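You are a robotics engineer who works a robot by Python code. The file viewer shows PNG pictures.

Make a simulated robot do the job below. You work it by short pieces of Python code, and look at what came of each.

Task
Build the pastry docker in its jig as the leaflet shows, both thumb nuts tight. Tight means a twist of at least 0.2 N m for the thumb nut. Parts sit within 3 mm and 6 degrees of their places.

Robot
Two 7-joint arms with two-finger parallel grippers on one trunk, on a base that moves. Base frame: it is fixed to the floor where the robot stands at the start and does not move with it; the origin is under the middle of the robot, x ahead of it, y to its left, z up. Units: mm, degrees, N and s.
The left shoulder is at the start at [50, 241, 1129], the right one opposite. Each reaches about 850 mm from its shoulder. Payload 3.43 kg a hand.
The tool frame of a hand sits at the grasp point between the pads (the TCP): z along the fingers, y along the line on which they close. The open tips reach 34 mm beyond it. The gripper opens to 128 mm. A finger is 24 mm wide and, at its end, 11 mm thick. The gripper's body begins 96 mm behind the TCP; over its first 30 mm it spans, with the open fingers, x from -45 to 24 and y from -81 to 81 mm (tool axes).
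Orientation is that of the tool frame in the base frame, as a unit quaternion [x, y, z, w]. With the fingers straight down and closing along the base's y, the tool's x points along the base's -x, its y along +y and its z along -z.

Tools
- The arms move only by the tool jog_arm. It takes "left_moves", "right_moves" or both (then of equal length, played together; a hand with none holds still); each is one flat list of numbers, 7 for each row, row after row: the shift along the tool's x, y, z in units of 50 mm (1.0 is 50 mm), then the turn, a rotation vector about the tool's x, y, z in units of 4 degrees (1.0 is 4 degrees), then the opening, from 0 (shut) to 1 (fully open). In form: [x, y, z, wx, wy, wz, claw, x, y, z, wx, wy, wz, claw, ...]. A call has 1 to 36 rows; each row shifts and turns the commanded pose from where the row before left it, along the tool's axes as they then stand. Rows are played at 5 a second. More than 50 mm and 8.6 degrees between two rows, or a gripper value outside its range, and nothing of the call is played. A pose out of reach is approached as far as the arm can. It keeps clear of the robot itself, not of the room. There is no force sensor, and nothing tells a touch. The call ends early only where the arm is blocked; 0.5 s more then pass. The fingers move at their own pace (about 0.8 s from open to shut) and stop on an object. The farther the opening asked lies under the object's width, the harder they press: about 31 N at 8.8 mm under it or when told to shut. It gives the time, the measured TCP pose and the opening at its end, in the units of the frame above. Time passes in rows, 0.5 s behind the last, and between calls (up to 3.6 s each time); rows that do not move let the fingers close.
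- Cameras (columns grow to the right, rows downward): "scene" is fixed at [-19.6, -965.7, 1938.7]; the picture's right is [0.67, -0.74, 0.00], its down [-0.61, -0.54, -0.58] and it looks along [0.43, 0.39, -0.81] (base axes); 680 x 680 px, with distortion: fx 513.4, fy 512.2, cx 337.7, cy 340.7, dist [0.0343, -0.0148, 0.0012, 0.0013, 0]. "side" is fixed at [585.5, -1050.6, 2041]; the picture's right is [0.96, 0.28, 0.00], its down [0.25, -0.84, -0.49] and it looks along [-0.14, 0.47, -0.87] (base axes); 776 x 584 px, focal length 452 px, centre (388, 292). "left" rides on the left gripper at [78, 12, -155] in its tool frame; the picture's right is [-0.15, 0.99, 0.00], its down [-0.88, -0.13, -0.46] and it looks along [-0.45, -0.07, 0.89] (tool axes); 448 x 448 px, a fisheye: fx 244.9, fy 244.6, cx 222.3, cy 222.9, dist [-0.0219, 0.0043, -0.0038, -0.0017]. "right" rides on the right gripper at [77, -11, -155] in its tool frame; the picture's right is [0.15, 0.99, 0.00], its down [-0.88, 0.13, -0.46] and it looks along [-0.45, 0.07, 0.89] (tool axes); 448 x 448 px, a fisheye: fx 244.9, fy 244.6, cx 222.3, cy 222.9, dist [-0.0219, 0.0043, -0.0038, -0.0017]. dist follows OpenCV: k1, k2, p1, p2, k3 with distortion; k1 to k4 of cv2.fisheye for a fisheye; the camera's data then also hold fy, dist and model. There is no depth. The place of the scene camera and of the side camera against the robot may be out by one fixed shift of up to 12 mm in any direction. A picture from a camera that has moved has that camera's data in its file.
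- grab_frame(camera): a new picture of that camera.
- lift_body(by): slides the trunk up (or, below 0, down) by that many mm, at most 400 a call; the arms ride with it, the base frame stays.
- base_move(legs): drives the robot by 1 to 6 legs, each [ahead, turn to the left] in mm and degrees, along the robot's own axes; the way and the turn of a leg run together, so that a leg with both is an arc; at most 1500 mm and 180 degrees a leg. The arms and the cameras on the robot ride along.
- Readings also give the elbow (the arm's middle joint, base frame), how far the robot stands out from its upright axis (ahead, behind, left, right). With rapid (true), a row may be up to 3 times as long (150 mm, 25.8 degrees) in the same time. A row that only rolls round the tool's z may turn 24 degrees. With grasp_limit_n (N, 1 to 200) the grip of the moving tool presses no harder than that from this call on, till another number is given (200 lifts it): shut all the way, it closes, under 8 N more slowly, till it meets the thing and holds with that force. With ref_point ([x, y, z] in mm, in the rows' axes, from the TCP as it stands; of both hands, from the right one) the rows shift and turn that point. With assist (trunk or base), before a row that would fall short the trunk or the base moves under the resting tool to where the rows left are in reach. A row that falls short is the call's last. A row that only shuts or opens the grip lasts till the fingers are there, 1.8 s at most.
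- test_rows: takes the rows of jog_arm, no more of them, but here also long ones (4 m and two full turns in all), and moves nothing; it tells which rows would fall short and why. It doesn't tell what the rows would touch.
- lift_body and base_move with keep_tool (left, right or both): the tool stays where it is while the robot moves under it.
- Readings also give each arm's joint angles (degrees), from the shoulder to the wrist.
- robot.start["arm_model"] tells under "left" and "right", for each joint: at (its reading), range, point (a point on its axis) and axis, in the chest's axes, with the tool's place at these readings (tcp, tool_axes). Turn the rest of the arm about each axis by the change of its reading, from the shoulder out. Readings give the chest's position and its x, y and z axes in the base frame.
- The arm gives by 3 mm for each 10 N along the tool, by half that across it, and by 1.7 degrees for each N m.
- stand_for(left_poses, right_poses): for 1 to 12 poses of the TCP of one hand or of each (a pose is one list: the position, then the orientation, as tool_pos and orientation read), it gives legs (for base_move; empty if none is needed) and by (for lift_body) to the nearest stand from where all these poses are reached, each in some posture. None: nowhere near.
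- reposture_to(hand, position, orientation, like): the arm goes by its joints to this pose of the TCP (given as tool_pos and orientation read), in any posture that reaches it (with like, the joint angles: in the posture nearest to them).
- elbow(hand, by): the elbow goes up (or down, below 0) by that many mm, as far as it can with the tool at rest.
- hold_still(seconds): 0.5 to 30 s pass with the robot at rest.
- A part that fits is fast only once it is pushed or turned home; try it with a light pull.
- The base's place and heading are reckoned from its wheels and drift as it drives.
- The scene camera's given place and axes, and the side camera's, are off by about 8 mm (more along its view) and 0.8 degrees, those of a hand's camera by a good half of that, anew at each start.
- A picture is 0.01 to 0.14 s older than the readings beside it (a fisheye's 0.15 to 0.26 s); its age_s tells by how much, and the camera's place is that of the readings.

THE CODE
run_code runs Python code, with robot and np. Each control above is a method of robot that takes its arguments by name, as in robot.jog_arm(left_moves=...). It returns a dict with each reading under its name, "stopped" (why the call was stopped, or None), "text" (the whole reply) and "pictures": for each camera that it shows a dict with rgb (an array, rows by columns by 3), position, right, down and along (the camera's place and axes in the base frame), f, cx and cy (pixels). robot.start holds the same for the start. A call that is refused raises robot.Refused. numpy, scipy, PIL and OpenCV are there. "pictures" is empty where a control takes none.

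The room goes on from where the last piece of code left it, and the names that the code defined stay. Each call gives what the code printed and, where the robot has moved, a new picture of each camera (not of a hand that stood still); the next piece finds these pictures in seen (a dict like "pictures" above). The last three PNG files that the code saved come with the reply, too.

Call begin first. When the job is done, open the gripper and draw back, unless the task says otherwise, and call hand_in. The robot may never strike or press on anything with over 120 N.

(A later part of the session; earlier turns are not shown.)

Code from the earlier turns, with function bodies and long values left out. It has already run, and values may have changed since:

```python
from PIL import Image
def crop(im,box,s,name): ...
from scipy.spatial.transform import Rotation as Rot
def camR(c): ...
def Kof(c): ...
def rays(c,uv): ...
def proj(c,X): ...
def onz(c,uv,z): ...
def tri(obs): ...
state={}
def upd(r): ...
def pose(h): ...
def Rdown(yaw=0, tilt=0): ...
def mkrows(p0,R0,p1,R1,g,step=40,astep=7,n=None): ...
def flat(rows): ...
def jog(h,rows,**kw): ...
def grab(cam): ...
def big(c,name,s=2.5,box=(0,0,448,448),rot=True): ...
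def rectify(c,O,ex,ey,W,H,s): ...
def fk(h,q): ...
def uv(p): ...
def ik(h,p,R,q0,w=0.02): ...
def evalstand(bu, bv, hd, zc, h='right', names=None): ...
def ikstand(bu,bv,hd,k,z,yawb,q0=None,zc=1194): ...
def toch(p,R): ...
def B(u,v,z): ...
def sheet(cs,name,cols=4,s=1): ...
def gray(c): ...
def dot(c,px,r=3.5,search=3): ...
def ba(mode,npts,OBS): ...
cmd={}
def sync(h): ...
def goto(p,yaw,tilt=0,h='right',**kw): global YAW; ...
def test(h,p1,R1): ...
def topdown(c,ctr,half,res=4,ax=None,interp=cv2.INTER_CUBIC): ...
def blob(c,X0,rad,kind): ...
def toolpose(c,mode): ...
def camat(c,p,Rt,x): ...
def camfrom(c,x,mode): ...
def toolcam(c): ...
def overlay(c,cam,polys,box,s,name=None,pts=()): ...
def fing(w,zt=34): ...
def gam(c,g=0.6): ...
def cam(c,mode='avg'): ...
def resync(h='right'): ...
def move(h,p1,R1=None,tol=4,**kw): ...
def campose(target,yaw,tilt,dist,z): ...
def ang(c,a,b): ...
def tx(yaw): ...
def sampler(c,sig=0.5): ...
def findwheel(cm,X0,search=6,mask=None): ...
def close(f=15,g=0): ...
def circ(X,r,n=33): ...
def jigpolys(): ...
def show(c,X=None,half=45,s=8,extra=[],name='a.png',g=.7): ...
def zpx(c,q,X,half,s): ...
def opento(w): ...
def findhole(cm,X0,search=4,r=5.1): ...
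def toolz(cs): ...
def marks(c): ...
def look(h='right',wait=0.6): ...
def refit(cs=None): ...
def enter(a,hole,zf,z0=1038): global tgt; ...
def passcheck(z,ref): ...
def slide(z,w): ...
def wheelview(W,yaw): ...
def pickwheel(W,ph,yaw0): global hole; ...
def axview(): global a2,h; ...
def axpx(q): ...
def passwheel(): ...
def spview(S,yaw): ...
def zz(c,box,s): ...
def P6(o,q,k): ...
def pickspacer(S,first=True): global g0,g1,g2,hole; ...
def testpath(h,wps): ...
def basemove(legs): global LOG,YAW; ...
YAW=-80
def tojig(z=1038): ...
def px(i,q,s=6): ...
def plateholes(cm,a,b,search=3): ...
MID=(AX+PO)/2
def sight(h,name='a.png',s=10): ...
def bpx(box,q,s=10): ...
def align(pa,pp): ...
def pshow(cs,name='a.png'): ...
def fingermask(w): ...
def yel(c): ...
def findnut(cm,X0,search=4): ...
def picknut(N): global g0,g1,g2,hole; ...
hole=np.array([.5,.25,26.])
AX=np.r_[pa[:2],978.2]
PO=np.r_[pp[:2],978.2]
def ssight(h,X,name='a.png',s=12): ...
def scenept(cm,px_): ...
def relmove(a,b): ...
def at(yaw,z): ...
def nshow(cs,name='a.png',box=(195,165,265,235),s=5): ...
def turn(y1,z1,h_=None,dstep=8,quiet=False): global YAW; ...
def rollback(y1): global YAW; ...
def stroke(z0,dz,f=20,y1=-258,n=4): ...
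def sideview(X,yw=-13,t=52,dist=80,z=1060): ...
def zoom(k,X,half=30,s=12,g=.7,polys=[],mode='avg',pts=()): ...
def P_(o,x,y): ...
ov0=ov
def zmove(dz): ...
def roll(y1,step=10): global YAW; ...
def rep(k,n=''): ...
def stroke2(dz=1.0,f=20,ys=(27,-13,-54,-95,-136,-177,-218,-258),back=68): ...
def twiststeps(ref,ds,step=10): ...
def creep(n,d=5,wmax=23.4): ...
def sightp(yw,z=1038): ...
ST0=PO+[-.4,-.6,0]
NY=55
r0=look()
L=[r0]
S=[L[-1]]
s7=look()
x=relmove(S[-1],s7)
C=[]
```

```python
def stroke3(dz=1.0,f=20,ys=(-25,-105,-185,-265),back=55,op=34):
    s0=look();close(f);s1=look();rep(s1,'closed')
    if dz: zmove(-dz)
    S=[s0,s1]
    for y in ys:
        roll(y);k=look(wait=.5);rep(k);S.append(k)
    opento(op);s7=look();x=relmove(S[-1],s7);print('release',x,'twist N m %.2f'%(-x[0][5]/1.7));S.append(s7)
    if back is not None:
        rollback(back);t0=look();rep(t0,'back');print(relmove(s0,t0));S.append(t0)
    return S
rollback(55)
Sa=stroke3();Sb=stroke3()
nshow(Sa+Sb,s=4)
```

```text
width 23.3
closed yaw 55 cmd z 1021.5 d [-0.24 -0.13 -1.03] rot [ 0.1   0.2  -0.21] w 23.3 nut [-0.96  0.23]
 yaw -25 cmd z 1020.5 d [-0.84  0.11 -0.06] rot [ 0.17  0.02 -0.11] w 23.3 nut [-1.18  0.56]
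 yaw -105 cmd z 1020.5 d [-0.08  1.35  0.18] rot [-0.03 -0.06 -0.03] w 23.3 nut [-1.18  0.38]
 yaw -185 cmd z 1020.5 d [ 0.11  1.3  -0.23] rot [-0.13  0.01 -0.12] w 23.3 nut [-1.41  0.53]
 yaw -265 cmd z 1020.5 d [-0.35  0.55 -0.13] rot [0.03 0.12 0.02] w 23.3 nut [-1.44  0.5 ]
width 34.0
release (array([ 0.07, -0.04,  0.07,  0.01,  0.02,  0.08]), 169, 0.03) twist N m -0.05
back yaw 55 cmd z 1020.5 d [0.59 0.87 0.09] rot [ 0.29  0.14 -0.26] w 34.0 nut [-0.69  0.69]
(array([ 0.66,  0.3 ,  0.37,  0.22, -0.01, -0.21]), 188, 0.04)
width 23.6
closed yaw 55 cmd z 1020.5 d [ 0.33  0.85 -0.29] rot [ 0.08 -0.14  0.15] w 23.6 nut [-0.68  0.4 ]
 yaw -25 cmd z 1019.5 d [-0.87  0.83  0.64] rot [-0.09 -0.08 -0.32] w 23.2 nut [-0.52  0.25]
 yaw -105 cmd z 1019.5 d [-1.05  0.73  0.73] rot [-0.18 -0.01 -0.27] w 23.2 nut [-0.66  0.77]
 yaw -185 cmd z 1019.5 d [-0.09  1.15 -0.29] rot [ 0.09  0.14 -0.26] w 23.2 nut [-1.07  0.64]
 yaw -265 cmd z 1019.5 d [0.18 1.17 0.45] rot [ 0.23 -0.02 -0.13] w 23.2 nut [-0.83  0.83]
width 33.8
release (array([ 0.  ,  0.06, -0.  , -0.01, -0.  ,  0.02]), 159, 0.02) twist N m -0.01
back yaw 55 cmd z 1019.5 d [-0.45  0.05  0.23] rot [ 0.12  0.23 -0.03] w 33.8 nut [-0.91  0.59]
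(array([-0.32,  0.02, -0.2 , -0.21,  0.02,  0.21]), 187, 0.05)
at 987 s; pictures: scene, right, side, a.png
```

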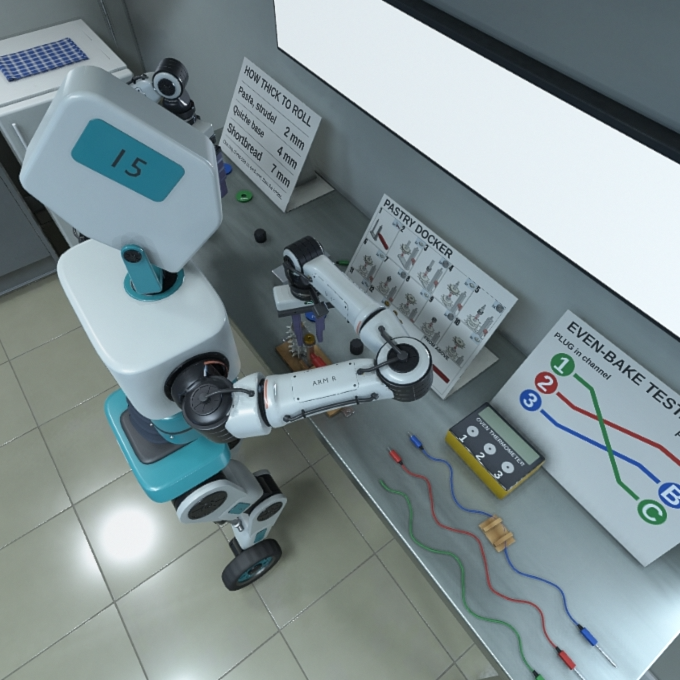

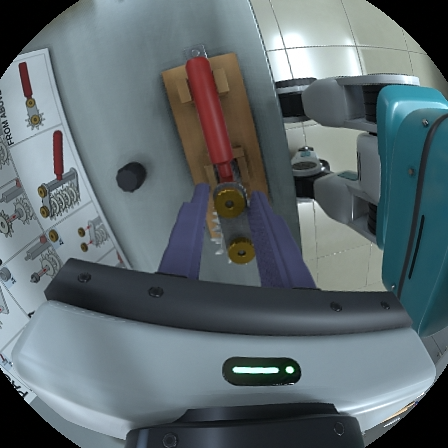

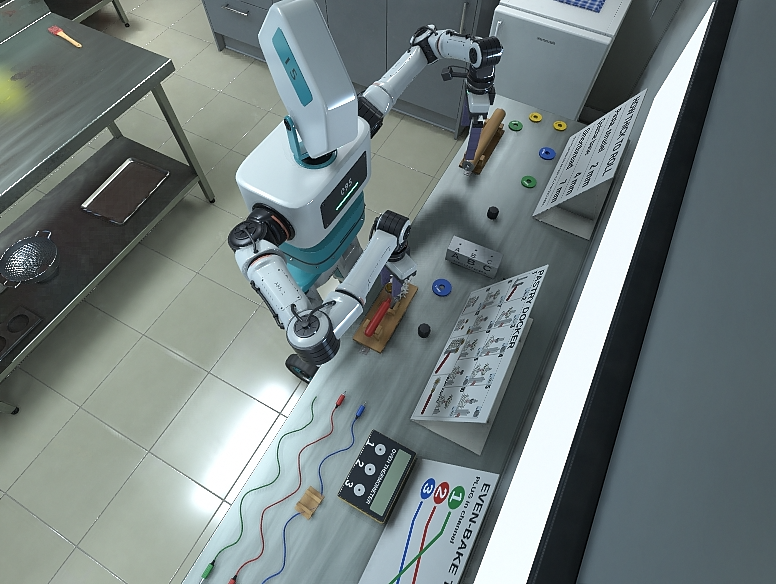

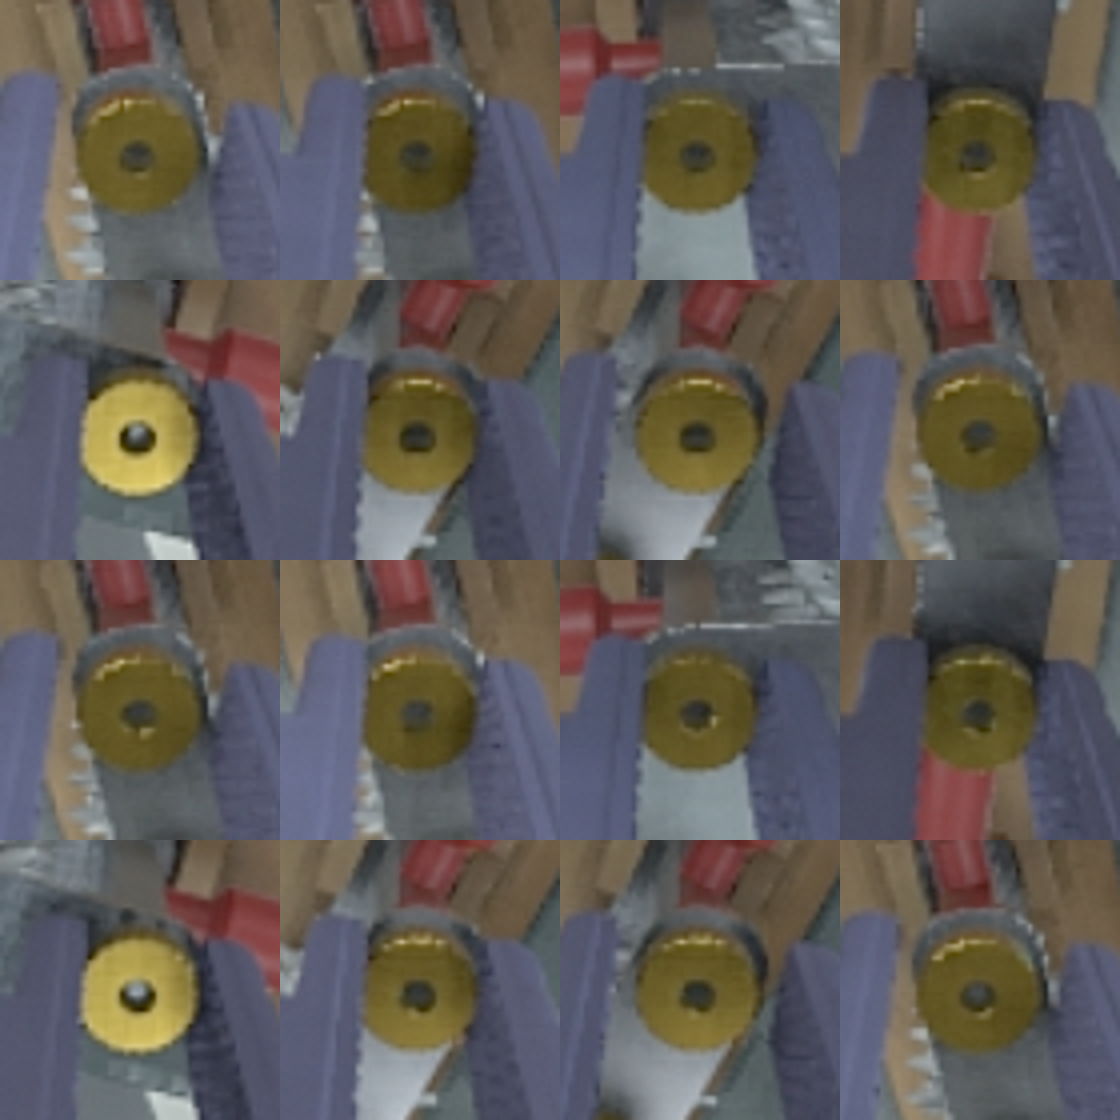

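```python
def stroke4(dz=1.0,f=20,y1=-265,dy=40):
    s0=look();close(f);s1=look();rep(s1,'closed')
    if dz: zmove(-dz)
    S=[s0,s1];ws=[];seat=False
    while YAW>y1:
        roll(max(y1,YAW-dy));p,R=pose('right');e0=Rot.from_matrix(R@cmd['right'][1].T).as_rotvec(degrees=True)[2]
        k=look(wait=.5);rep(k,'e0 %.2f'%e0);S.append(k);ws.append(k['w'])
        if len(ws)>1 and ws[-1]>min(ws)+.25: seat=True;break
    opento(34);s7=look();x=relmove(S[-1],s7);print('release',x,'twist N m %.2f'%(-x[0][5]/1.7));S.append(s7)
    rollback(55);t0=look();rep(t0,'back');S.append(t0)
    return S,seat
Sc,seat=stroke4(1.0);print(seat)
if not seat: Sd,seat=stroke4(0);print(seat)
nshow([Sc[0],Sc[-1],Sd[-1]],box=(205,175,255,230),s=9)
```

```text
width 23.6
closed yaw 55 cmd z 1019.5 d [-0.57  0.14  0.24] rot [ 0.12  0.2  -0.05] w 23.6 nut [-0.97  0.37]
e0 -0.05 yaw 15 cmd z 1018.5 d [-0.18  0.42  0.72] rot [ 0.15 -0.05 -0.09] w 23.1 nut [-1.01  0.27]
e0 -0.18 yaw -25 cmd z 1018.5 d [-0.92  1.02  0.75] rot [ 0.18 -0.22 -0.16] w 23.1 nut [-1.    0.57]
e0 -0.50 yaw -65 cmd z 1018.5 d [-0.43  1.64  0.41] rot [-0.03 -0.14 -0.42] w 23.1 nut [-1.06  0.19]
e0 -0.11 yaw -105 cmd z 1018.5 d [-0.74  1.35  0.19] rot [-0.08 -0.04 -0.14] w 23.1 nut [-1.03  0.7 ]
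e0 -0.20 yaw -145 cmd z 1018.5 d [-0.19  1.27  0.73] rot [-0.05  0.06 -0.17] w 23.1 nut [-1.06  0.67]
e0 -0.39 yaw -185 cmd z 1018.5 d [-0.57  1.27  0.54] rot [ 0.01  0.05 -0.47] w 23.1 nut [-1.21  0.61]
e0 -0.28 yaw -225 cmd z 1018.5 d [ 0.03  1.48 -0.44] rot [ 0.04 -0.07 -0.36] w 23.1 nut [-0.87  0.41]
e0 -0.22 yaw -265 cmd z 1018.5 d [ 0.12  0.26 -0.14] rot [-0.07  0.04 -0.14] w 23.1 nut [-1.14  0.58]
width 34.2
release (array([-0.  ,  0.05,  0.04, -0.01,  0.  ,  0.08]), 171, 0.03) twist N m -0.05
back yaw 55 cmd z 1018.5 d [-0.43 -0.18  0.13] rot [ 0.2   0.02 -0.12] w 34.2 nut [-1.17  0.43]
False
width 23.8
closed yaw 55 cmd z 1018.5 d [-0.4  -0.14  0.19] rot [ 0.15 -0.01 -0.13] w 23.8 nut [-1.03  0.43]
e0 -0.18 yaw 15 cmd z 1018.5 d [-0.31  0.51 -0.72] rot [ 0.09 -0.15 -0.12] w 23.1 nut [-1.12  0.39]
e0 -0.07 yaw -25 cmd z 1018.5 d [-0.15  0.47 -0.37] rot [ 0.04  0.1  -0.06] w 23.1 nut [-1.35  0.53]
e0 -0.09 yaw -65 cmd z 1018.5 d [-0.28 -0.03 -0.23] rot [-0.06  0.1  -0.02] w 23.1 nut [-1.23  0.42]
e0 0.05 yaw -105 cmd z 1018.5 d [ 0.15  0.87 -0.67] rot [-0.12  0.16  0.03] w 23.1 nut [-1.31  0.77]
e0 0.02 yaw -145 cmd z 1018.5 d [0.03 1.59 0.09] rot [-0.16  0.03 -0.02] w 23.1 nut [-1.37  0.69]
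e0 0.41 yaw -185 cmd z 1018.5 d [ 1.28  1.2  -0.92] rot [0.11 0.34 0.13] w 23.1 nut [-1.57  0.59]
e0 0.18 yaw -225 cmd z 1018.5 d [ 1.18  1.05 -0.11] rot [0.07 0.03 0.1 ] w 23.1 nut [-1.15  0.56]
e0 0.43 yaw -265 cmd z 1018.5 d [-0.09  0.66 -0.23] rot [0.07 0.08 0.25] w 24.1 nut [-0.27  0.55]
width 33.9
release (array([-0.38, -0.34, -0.63, -0.  ,  0.02, -0.3 ]), 172, 0.04) twist N m 0.18
back yaw 55 cmd z 1018.5 d [-0.41  0.19 -0.8 ] rot [ 0.17  0.01 -0.13] w 33.9 nut [-0.79  0.37]
True
at 1034 s; pictures: scene, side, a.png
```

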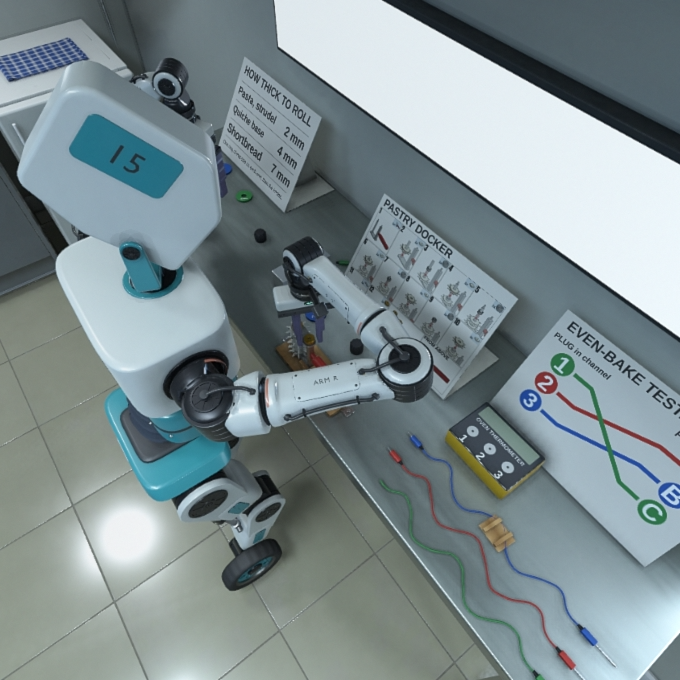

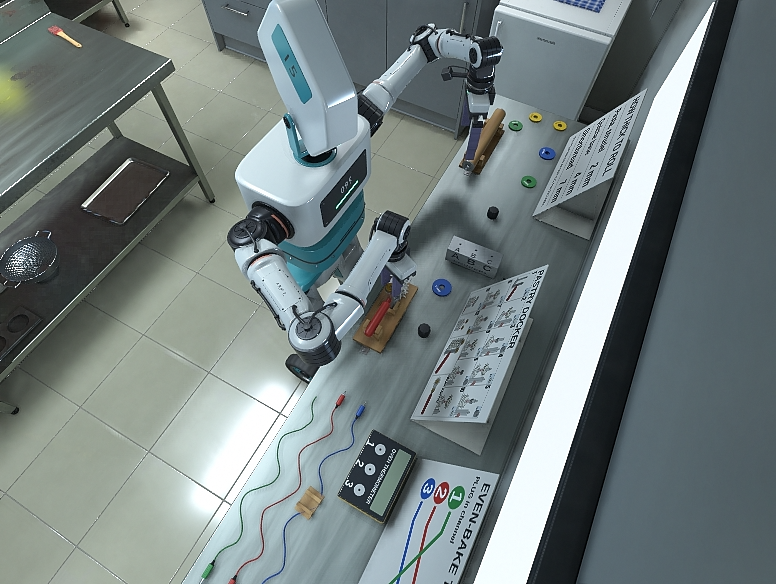

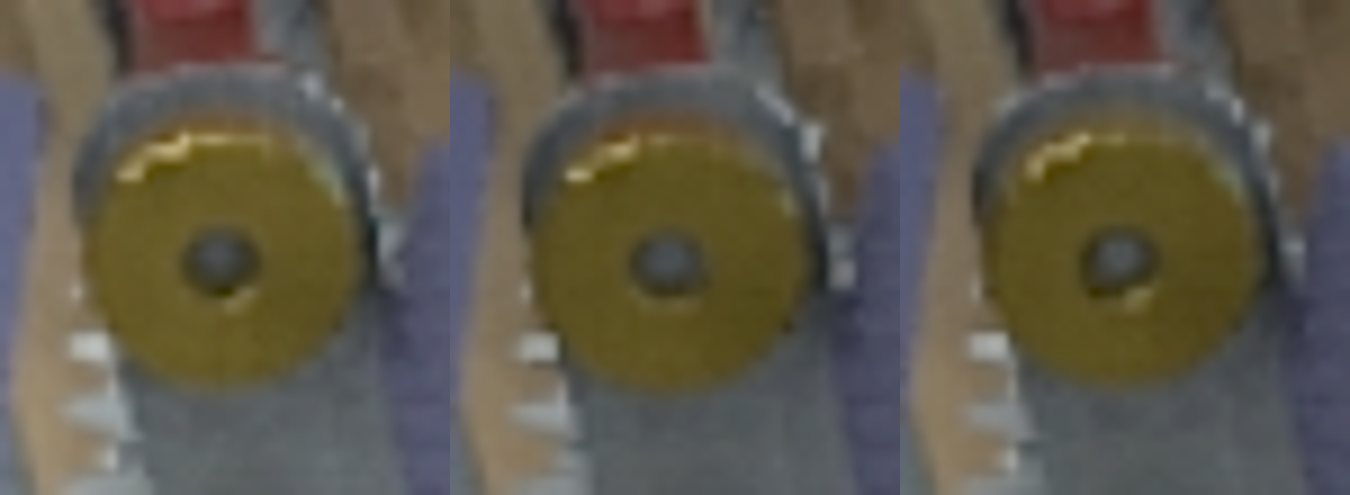

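```python
def tighten(n=24,d=5):
    s0=look();close(200);s1=look();rep(s1,'closed');out=[s0,s1];wmin=99
    for i in range(n):
        roll(YAW-d);p,R=pose('right');e0=Rot.from_matrix(R@cmd['right'][1].T).as_rotvec(degrees=True)[2]
        k=look(wait=.5);p,R=toolpose(k,'avg');e=Rot.from_matrix(R@k['cR'].T).as_rotvec(degrees=True)[2];out.append(k);wmin=min(wmin,k['w'])
        print('yaw',YAW,'ez %.2f %.2f'%(e0,e),'w',k['w'],'d',p-k['cp'],'nut',findnut(toolcam(k),np.array([-.4,.4,26.]),3)[0][:2])
        if (wmin<23.2 and k['w']>wmin+.55) or e>1.4: break
    opento(34);s7=look();x=relmove(out[-1],s7);print('release',x,'twist N m %.2f'%(-x[0][5]/1.7));rep(s7);out.append(s7)
    return out
T2=tighten()
```

```text
width 23.6
closed yaw 55 cmd z 1018.5 d [-0.48  0.29 -0.79] rot [ 0.18 -0.   -0.13] w 23.6 nut [-0.5  0.4]
yaw 50 ez 0.57 0.22 w 23.6 d [-0.2   0.14 -1.58] nut [-0.55  0.31]
yaw 45 ez 0.43 0.06 w 23.6 d [ 0.4   0.47 -0.84] nut [-0.51  0.3 ]
yaw 40 ez 1.11 0.36 w 23.6 d [ 0.18  0.36 -0.77] nut [-0.62  0.35]
yaw 35 ez 0.75 0.29 w 23.6 d [-0.07  0.49 -0.44] nut [-0.7   0.31]
yaw 30 ez 0.60 0.33 w 23.6 d [-0.23 -0.29 -0.91] nut [-0.9   0.34]
yaw 25 ez 0.54 0.21 w 24.5 d [-0.28  0.14 -0.76] nut [-0.87  0.36]
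yaw 20 ez 0.28 0.08 w 24.5 d [-0.07  0.28 -0.68] nut [-0.82  0.48]
yaw 15 ez 0.51 0.33 w 24.5 d [-0.38  0.27 -0.83] nut [-0.89  0.34]
yaw 10 ez 0.55 0.40 w 24.4 d [-0.11 -0.11 -1.15] nut [-0.87  0.38]
yaw 5 ez 0.27 0.16 w 24.0 d [-0.36  0.21 -0.89] nut [-0.8   0.44]
yaw 0 ez -0.11 -0.21 w 23.1 d [ 0.27  0.13 -1.18] nut [-0.87  0.63]
yaw -5 ez 0.64 0.41 w 22.9 d [-0.59  0.63 -0.92] nut [-0.92  0.64]
yaw -10 ez 0.48 0.22 w 22.9 d [-0.65  0.5  -0.6 ] nut [-1.07  0.48]
yaw -15 ez 0.75 0.31 w 22.9 d [-0.37  0.7  -0.72] nut [-1.17  0.46]
yaw -20 ez 1.00 0.46 w 22.9 d [-0.34  0.06 -0.52] nut [-1.26  0.36]
yaw -25 ez 0.87 0.34 w 23.0 d [ 0.21  0.42 -0.75] nut [-1.26  0.46]
yaw -30 ez 1.04 0.44 w 23.0 d [ 0.47  0.36 -0.15] nut [-1.37  0.55]
yaw -35 ez 1.03 0.46 w 23.0 d [-0.24  0.67 -0.75] nut [-1.39  0.52]
yaw -40 ez 0.74 0.28 w 23.5 d [ 0.34  0.66 -0.51] nut [-1.88  0.48]
width 34.3
release (array([-0.12, -0.18,  0.05,  0.02, -0.02, -0.24]), 67, 0.11) twist N m 0.14
 yaw -40 cmd z 1018.5 d [ 0.32  0.67 -0.51] rot [-0.25  0.01  0.17] w 34.3 nut [-0.54 -0.07]
at 1059 s; pictures: scene, right, side
```

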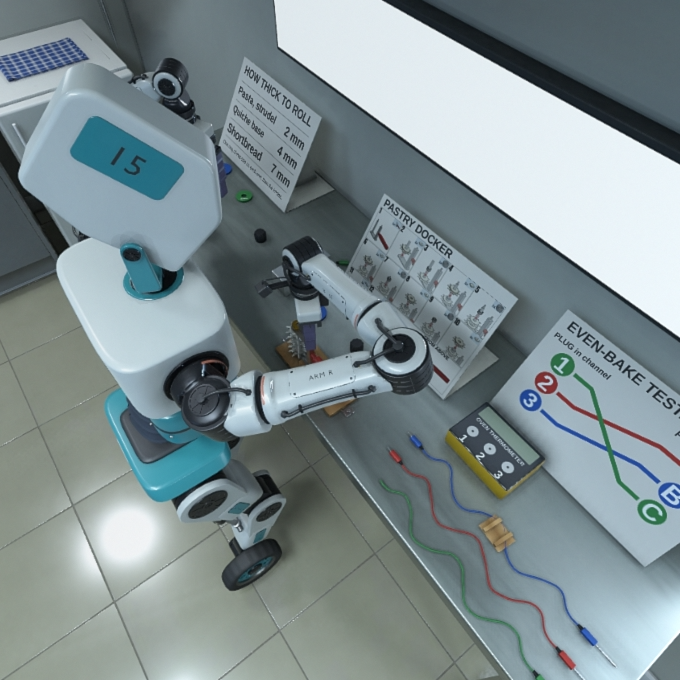

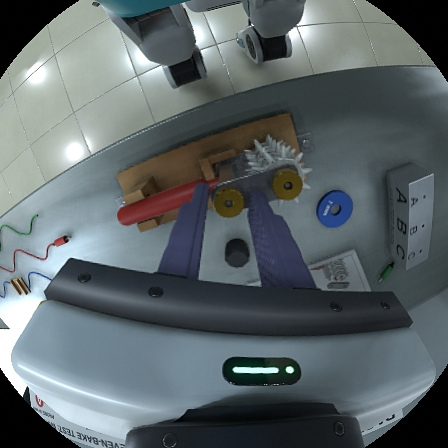

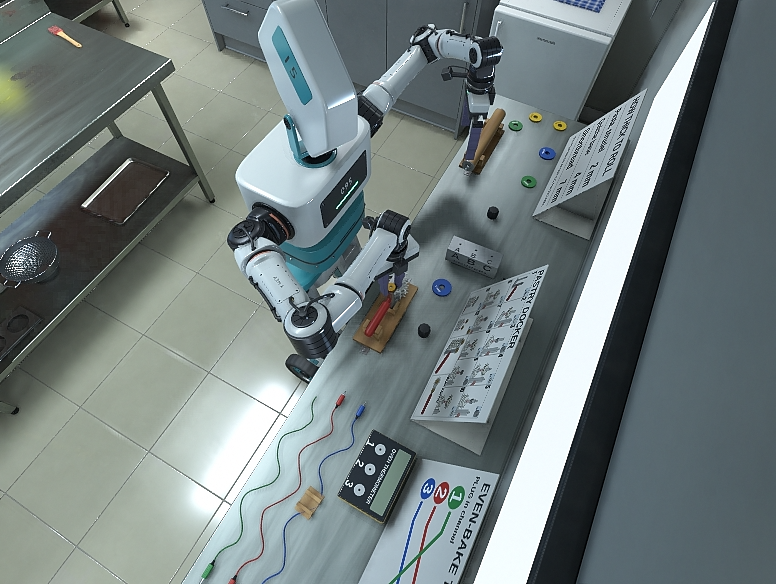

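```python
def test(y0,d=7):
    rollback(y0);s0=look();close(200);w0=state['right_grip_width'];roll(YAW-d);p,R=pose('right');e0=Rot.from_matrix(R@cmd['right'][1].T).as_rotvec(degrees=True)[2]
    k=look(wait=.5);opento(34);s7=look();x=relmove(k,s7)
    ez=lambda k:Rot.from_matrix(toolpose(k,'avg')[1]@k['cR'].T).as_rotvec(degrees=True)[2]
    print('y0',y0,'w',w0,k['w'],'ez open %.2f at once %.2f later %.2f released %.2f'%(ez(s0),e0,ez(k),ez(s7)),'spring',x,'twist N m %.2f'%(-x[0][5]/1.7))
    return k,s7
test(-28);test(-30);test(-32);
```

```text
width 23.4
width 33.6
y0 -28 w 23.4 22.7 ez open 0.15 at once 0.45 later 0.38 released -0.09 spring (array([-0.08, -0.25,  0.13,  0.03, -0.  , -0.53]), 62, 0.15) twist N m 0.31
width 23.1
width 34.1
y0 -30 w 23.1 22.9 ez open -0.34 at once 0.64 later 0.30 released 0.03 spring (array([-0.15, -0.24,  0.12,  0.02, -0.  , -0.3 ]), 58, 0.09) twist N m 0.18
width 23.4
width 34.0
y0 -32 w 23.4 22.7 ez open -0.15 at once 0.72 later 0.26 released -0.21 spring (array([ 0.11, -0.21, -0.08,  0.05, -0.01, -0.69]), 56, 0.13) twist N m 0.41
at 1075 s; pictures: scene, side
```

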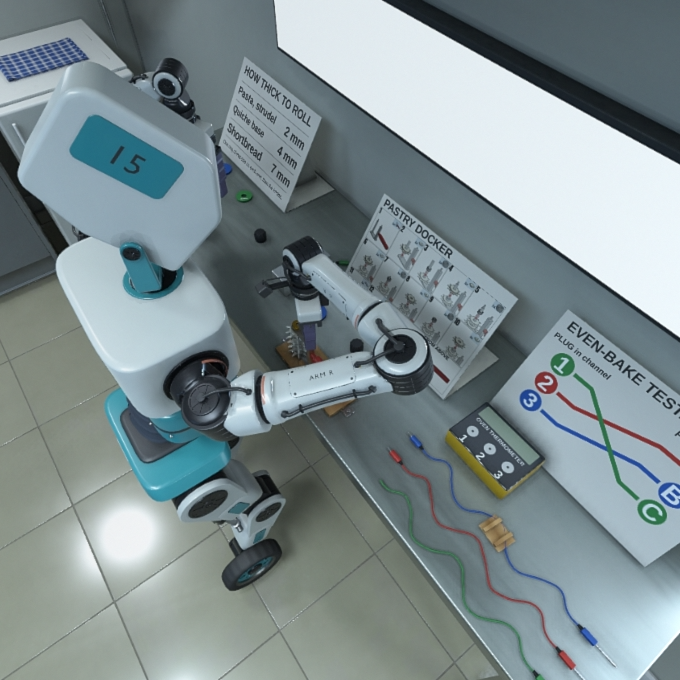

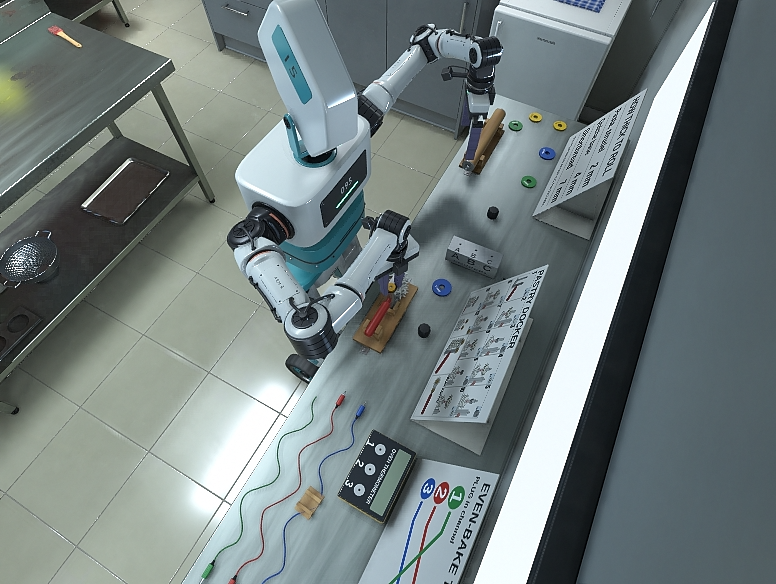

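```python
test(-32,10);test(-34,10)
STP=ST0.copy()
move('right',np.r_[STP[:2],1040],step=6,quiet=True)
ST0=AX+[-.6,-.6,0]
goto(np.r_[ST0[:2],1040],-170,step=12,tol=6,quiet=True);move('right',np.r_[ST0[:2],1033],step=4,quiet=True);a1=look()
rollback(10);a2=look()
r=[findnut(cam(a,'cmd'),np.r_[ST0[:2],993.7],4)[0] for a in(a1,a2)];print(r,np.mean(r,0)-ST0,[toolpose(a,'avg')[0][2] for a in (a1,a2)])
nshow([a1,a2],box=(165,150,295,240),s=6)
```

```text
width 23.4
width 34.1
y0 -32 w 23.4 23.3 ez open -0.20 at once 1.14 later 0.47 released 0.01 spring (array([-0.16, -0.5 ,  0.29,  0.07, -0.01, -0.7 ]), 51, 0.11) twist N m 0.41
width 22.9
width 34.0
y0 -34 w 22.9 23.0 ez open -0.10 at once 0.93 later 0.26 released -0.29 spring (array([ 0.48, -0.87,  0.1 ,  0.03, -0.03, -0.67]), 56, 0.1) twist N m 0.39
[array([ 450.92, -428.77,  993.7 ]), array([ 451.12, -428.08,  993.7 ])] [ 0.34  0.72 15.5 ] [np.float64(1034.279074445786), np.float64(1034.4715857371493)]
at 1096 s; pictures: scene, right, side, a.png
```

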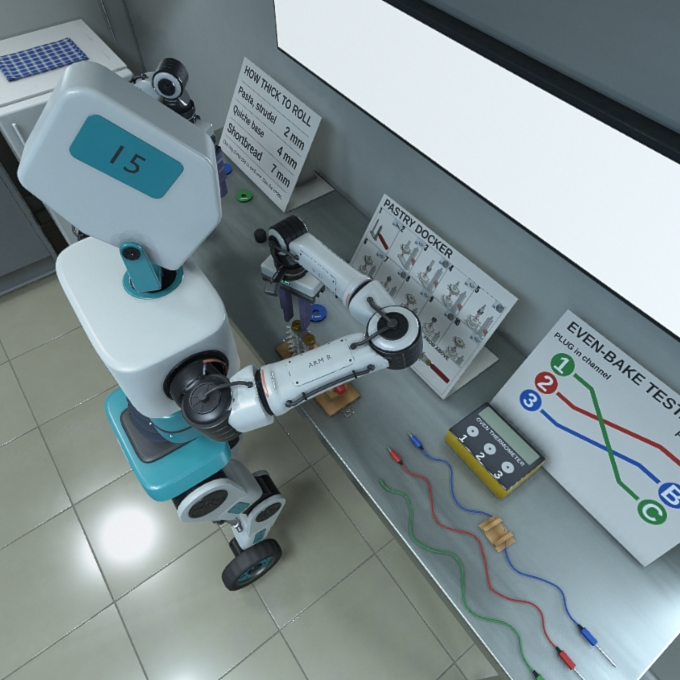

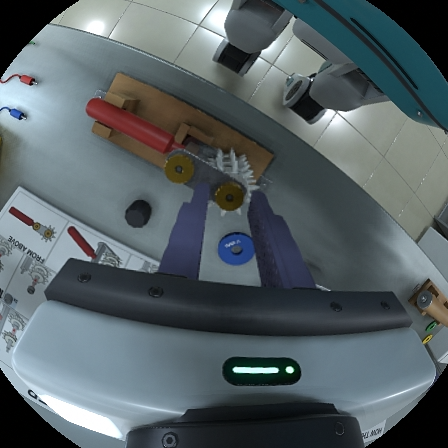

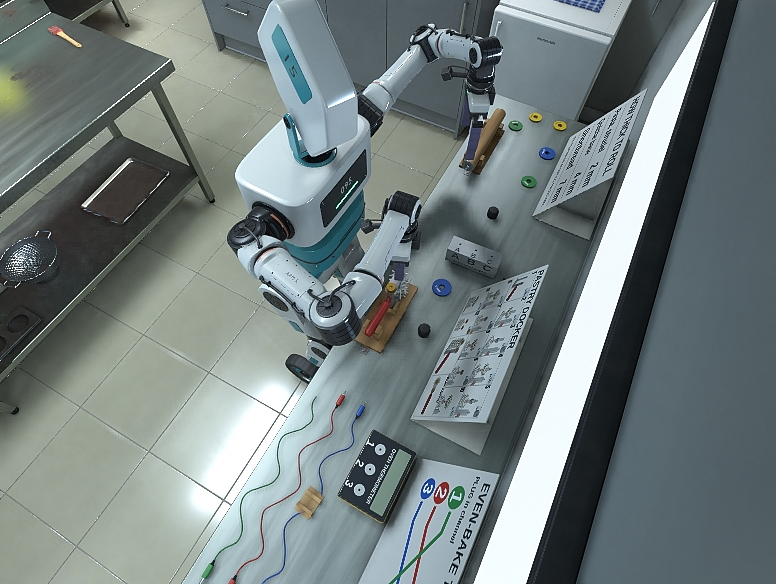

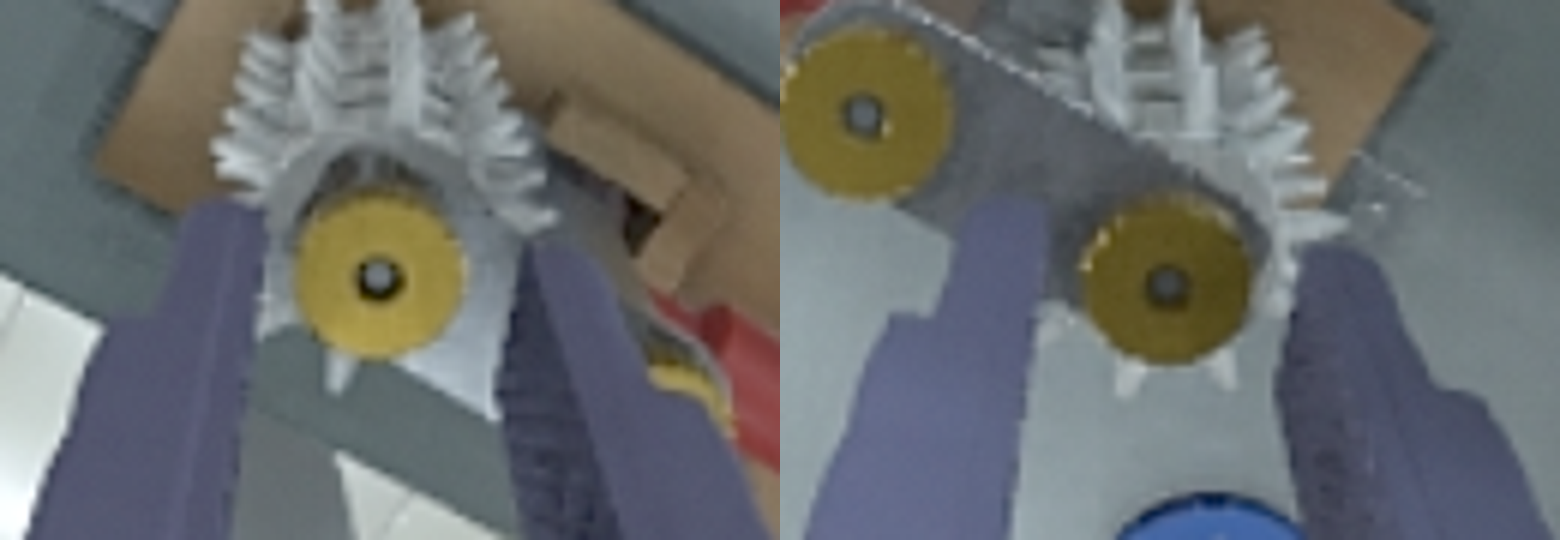

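```python
ST0=ST0+[.34,.72,0]
move('right',np.r_[ST0[:2],1018.5],step=3,quiet=True);rep(look())
test(10,10);test(7,10);test(5,10);
```

```text
yaw 10 cmd z 1018.5 d [0.12 0.06 1.35] rot [0.14 0.15 0.01] w 34.0 nut [-0.36  0.43]
Traceback (most recent call last):
  File "code129", line 3, in <module>
    test(10,10);test(7,10);test(5,10);
    ~~~~^^^^^^^
  File "code127", line 2, in test
    rollback(y0);s0=look();close(200);w0=state['right_grip_width'];roll(YAW-d);p,R=pose('right');e0=Rot.from_matrix(R@cmd['right'][1].T).as_rotvec(degrees=True)[2]
    ~~~~~~~~^^^^
  File "code92", line 4, in rollback
    n=int(np.ceil(abs(y1-YAW)/20));a=-(y1-YAW)/n
                                     ~~~~~~~~~^~
ZeroDivisionError: division by zero
at 1097 s; pictures: scene, right, side
```

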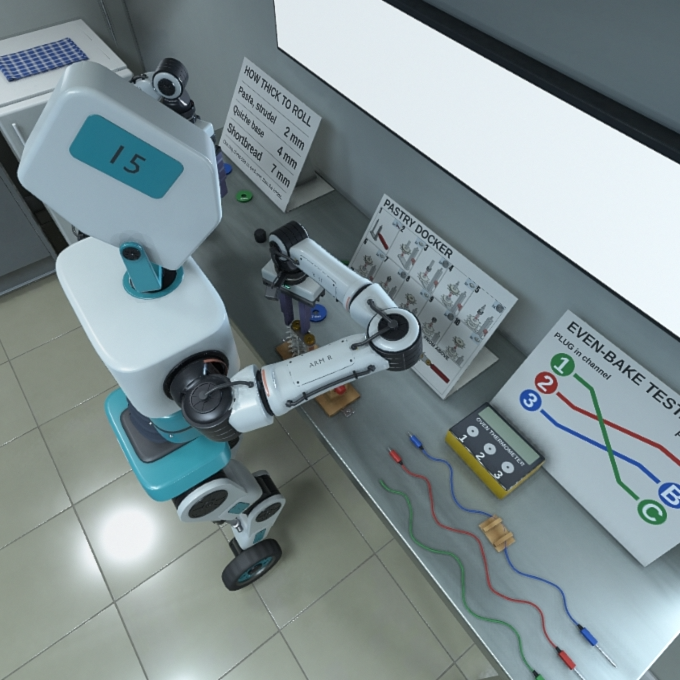

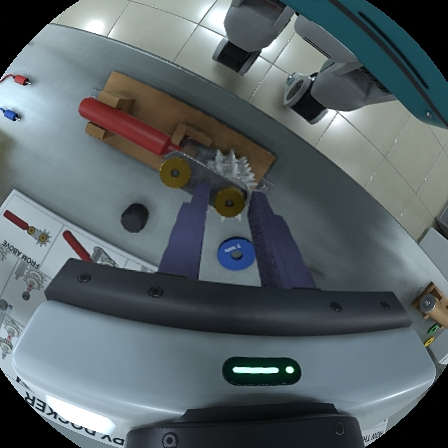

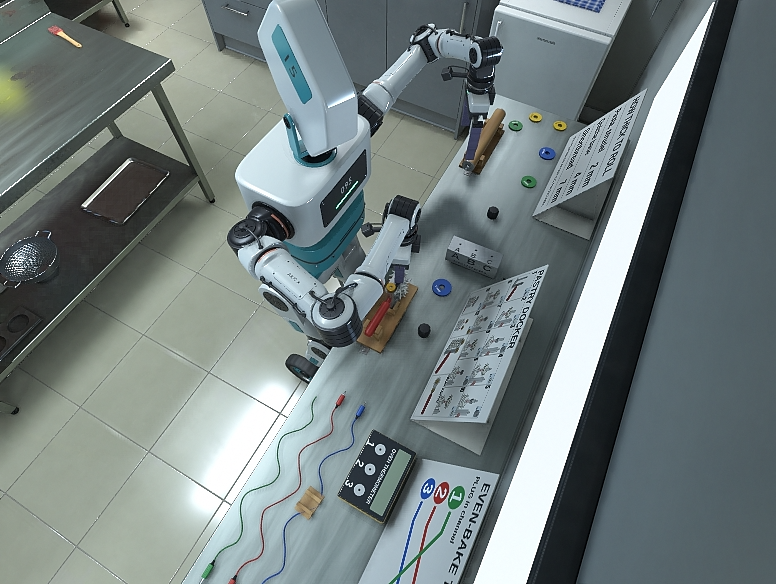

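```python
test(11,10);test(8,10);test(5,10);
```

```text
width 23.2
width 33.9
y0 11 w 23.2 22.9 ez open -0.03 at once 0.95 later 0.51 released -0.03 spring (array([ 0.02, -0.36,  0.13,  0.06, -0.  , -0.67]), 56, 0.12) twist N m 0.40
width 23.3
width 34.4
y0 8 w 23.3 23.2 ez open 0.00 at once 1.08 later 0.41 released 0.05 spring (array([-0.03, -0.23, -0.05,  0.03,  0.01, -0.44]), 48, 0.07) twist N m 0.26
width 23.1
width 34.0
y0 5 w 23.1 23.2 ez open 0.18 at once 0.87 later 0.34 released 0.04 spring (array([-0.61, -0.22, -0.08,  0.11, -0.04, -0.46]), 48, 0.14) twist N m 0.27
at 1113 s; pictures: scene, right, side
```

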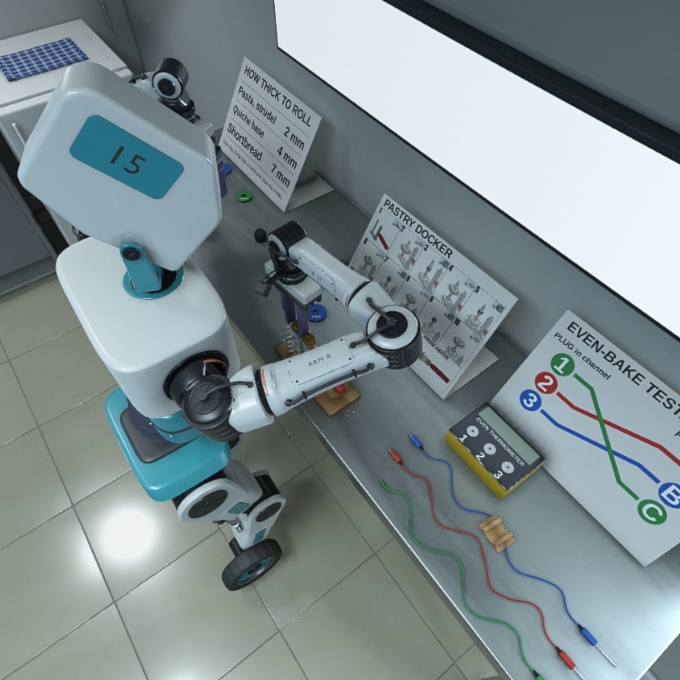

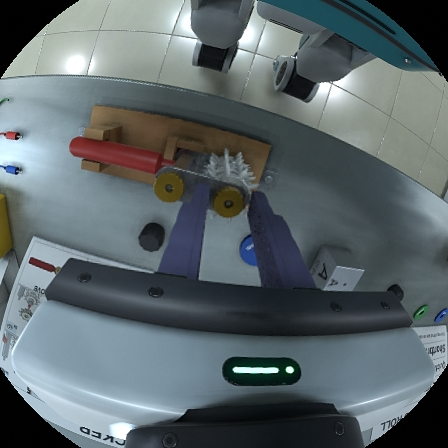

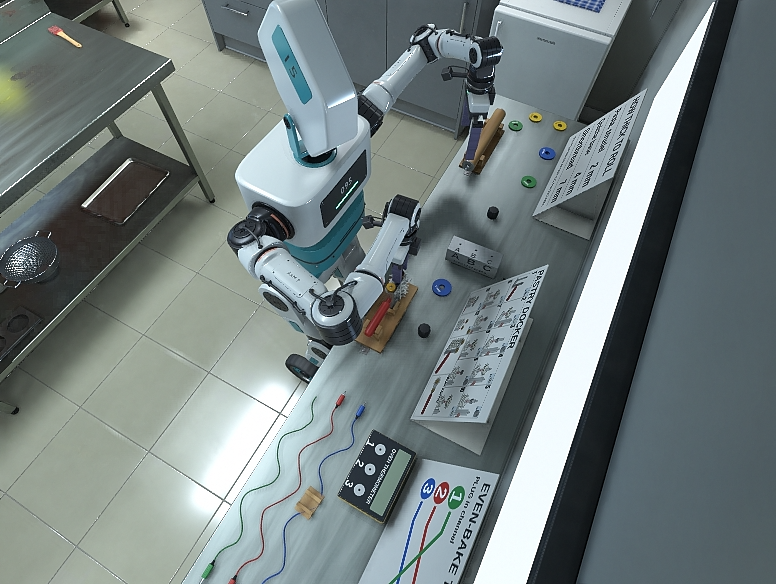

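```python
move('right',np.r_[ST0[:2],1045],step=6,quiet=True);goto(np.r_[ST0[:2],1066],-13,step=12,g=100/128,tol=6,quiet=True);top=look()
pS=campose(MID,-13,52,80,1060);pS2=campose(MID,-13,72,85,1025);pS3=campose(AX*.6+PO*.4,-13,76,75,1005)
path=[(pS+[0,0,45],Rdown(-13,52)),(pS,Rdown(-13,52)),(pS2+[0,0,15],Rdown(-13,72)),(pS2,Rdown(-13,72)),(pS3+[0,0,12],Rdown(-13,76)),(pS3,Rdown(-13,76))]
tt=testpath('right',path);print(tt);assert 'every row' in tt
goto(pS+[0,0,45],-13,52,step=20,tol=6,quiet=True);goto(pS,-13,52,step=10,tol=6,quiet=True);f1=look()
goto(pS2+[0,0,15],-13,72,step=10,astep=4,tol=6,quiet=True);goto(pS2,-13,72,step=6,tol=6,quiet=True);f2=look()
goto(pS3+[0,0,12],-13,76,step=6,astep=2,tol=6,quiet=True);goto(pS3,-13,76,step=4,tol=6);f3=look()
A=np.clip(255*(f3['rgb'][20:175,70:380]/170.)**.7,0,255).astype(np.uint8)[::-1,::-1]
Image.fromarray(A).resize((310*5,155*5),Image.BICUBIC).save('a.png')
Image.fromarray(np.vstack([gam(k,.75)['rgb'][0:150,20:400][::-1,::-1] for k in (ov0,f1)])).resize((380*4,1200),Image.BICUBIC).save('b.png')
```

```text
every row is in reach
right cmd [ 542.61 -453.09 1038.92] err [ 0.09  0.59 -1.42] rot [-0.03  0.56  0.25] w 100.5 J [ 118  -10 -129  136 -141  107  -26] t 1125.5
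at 1126 s; pictures: scene, right, side, a.png, b.png
```

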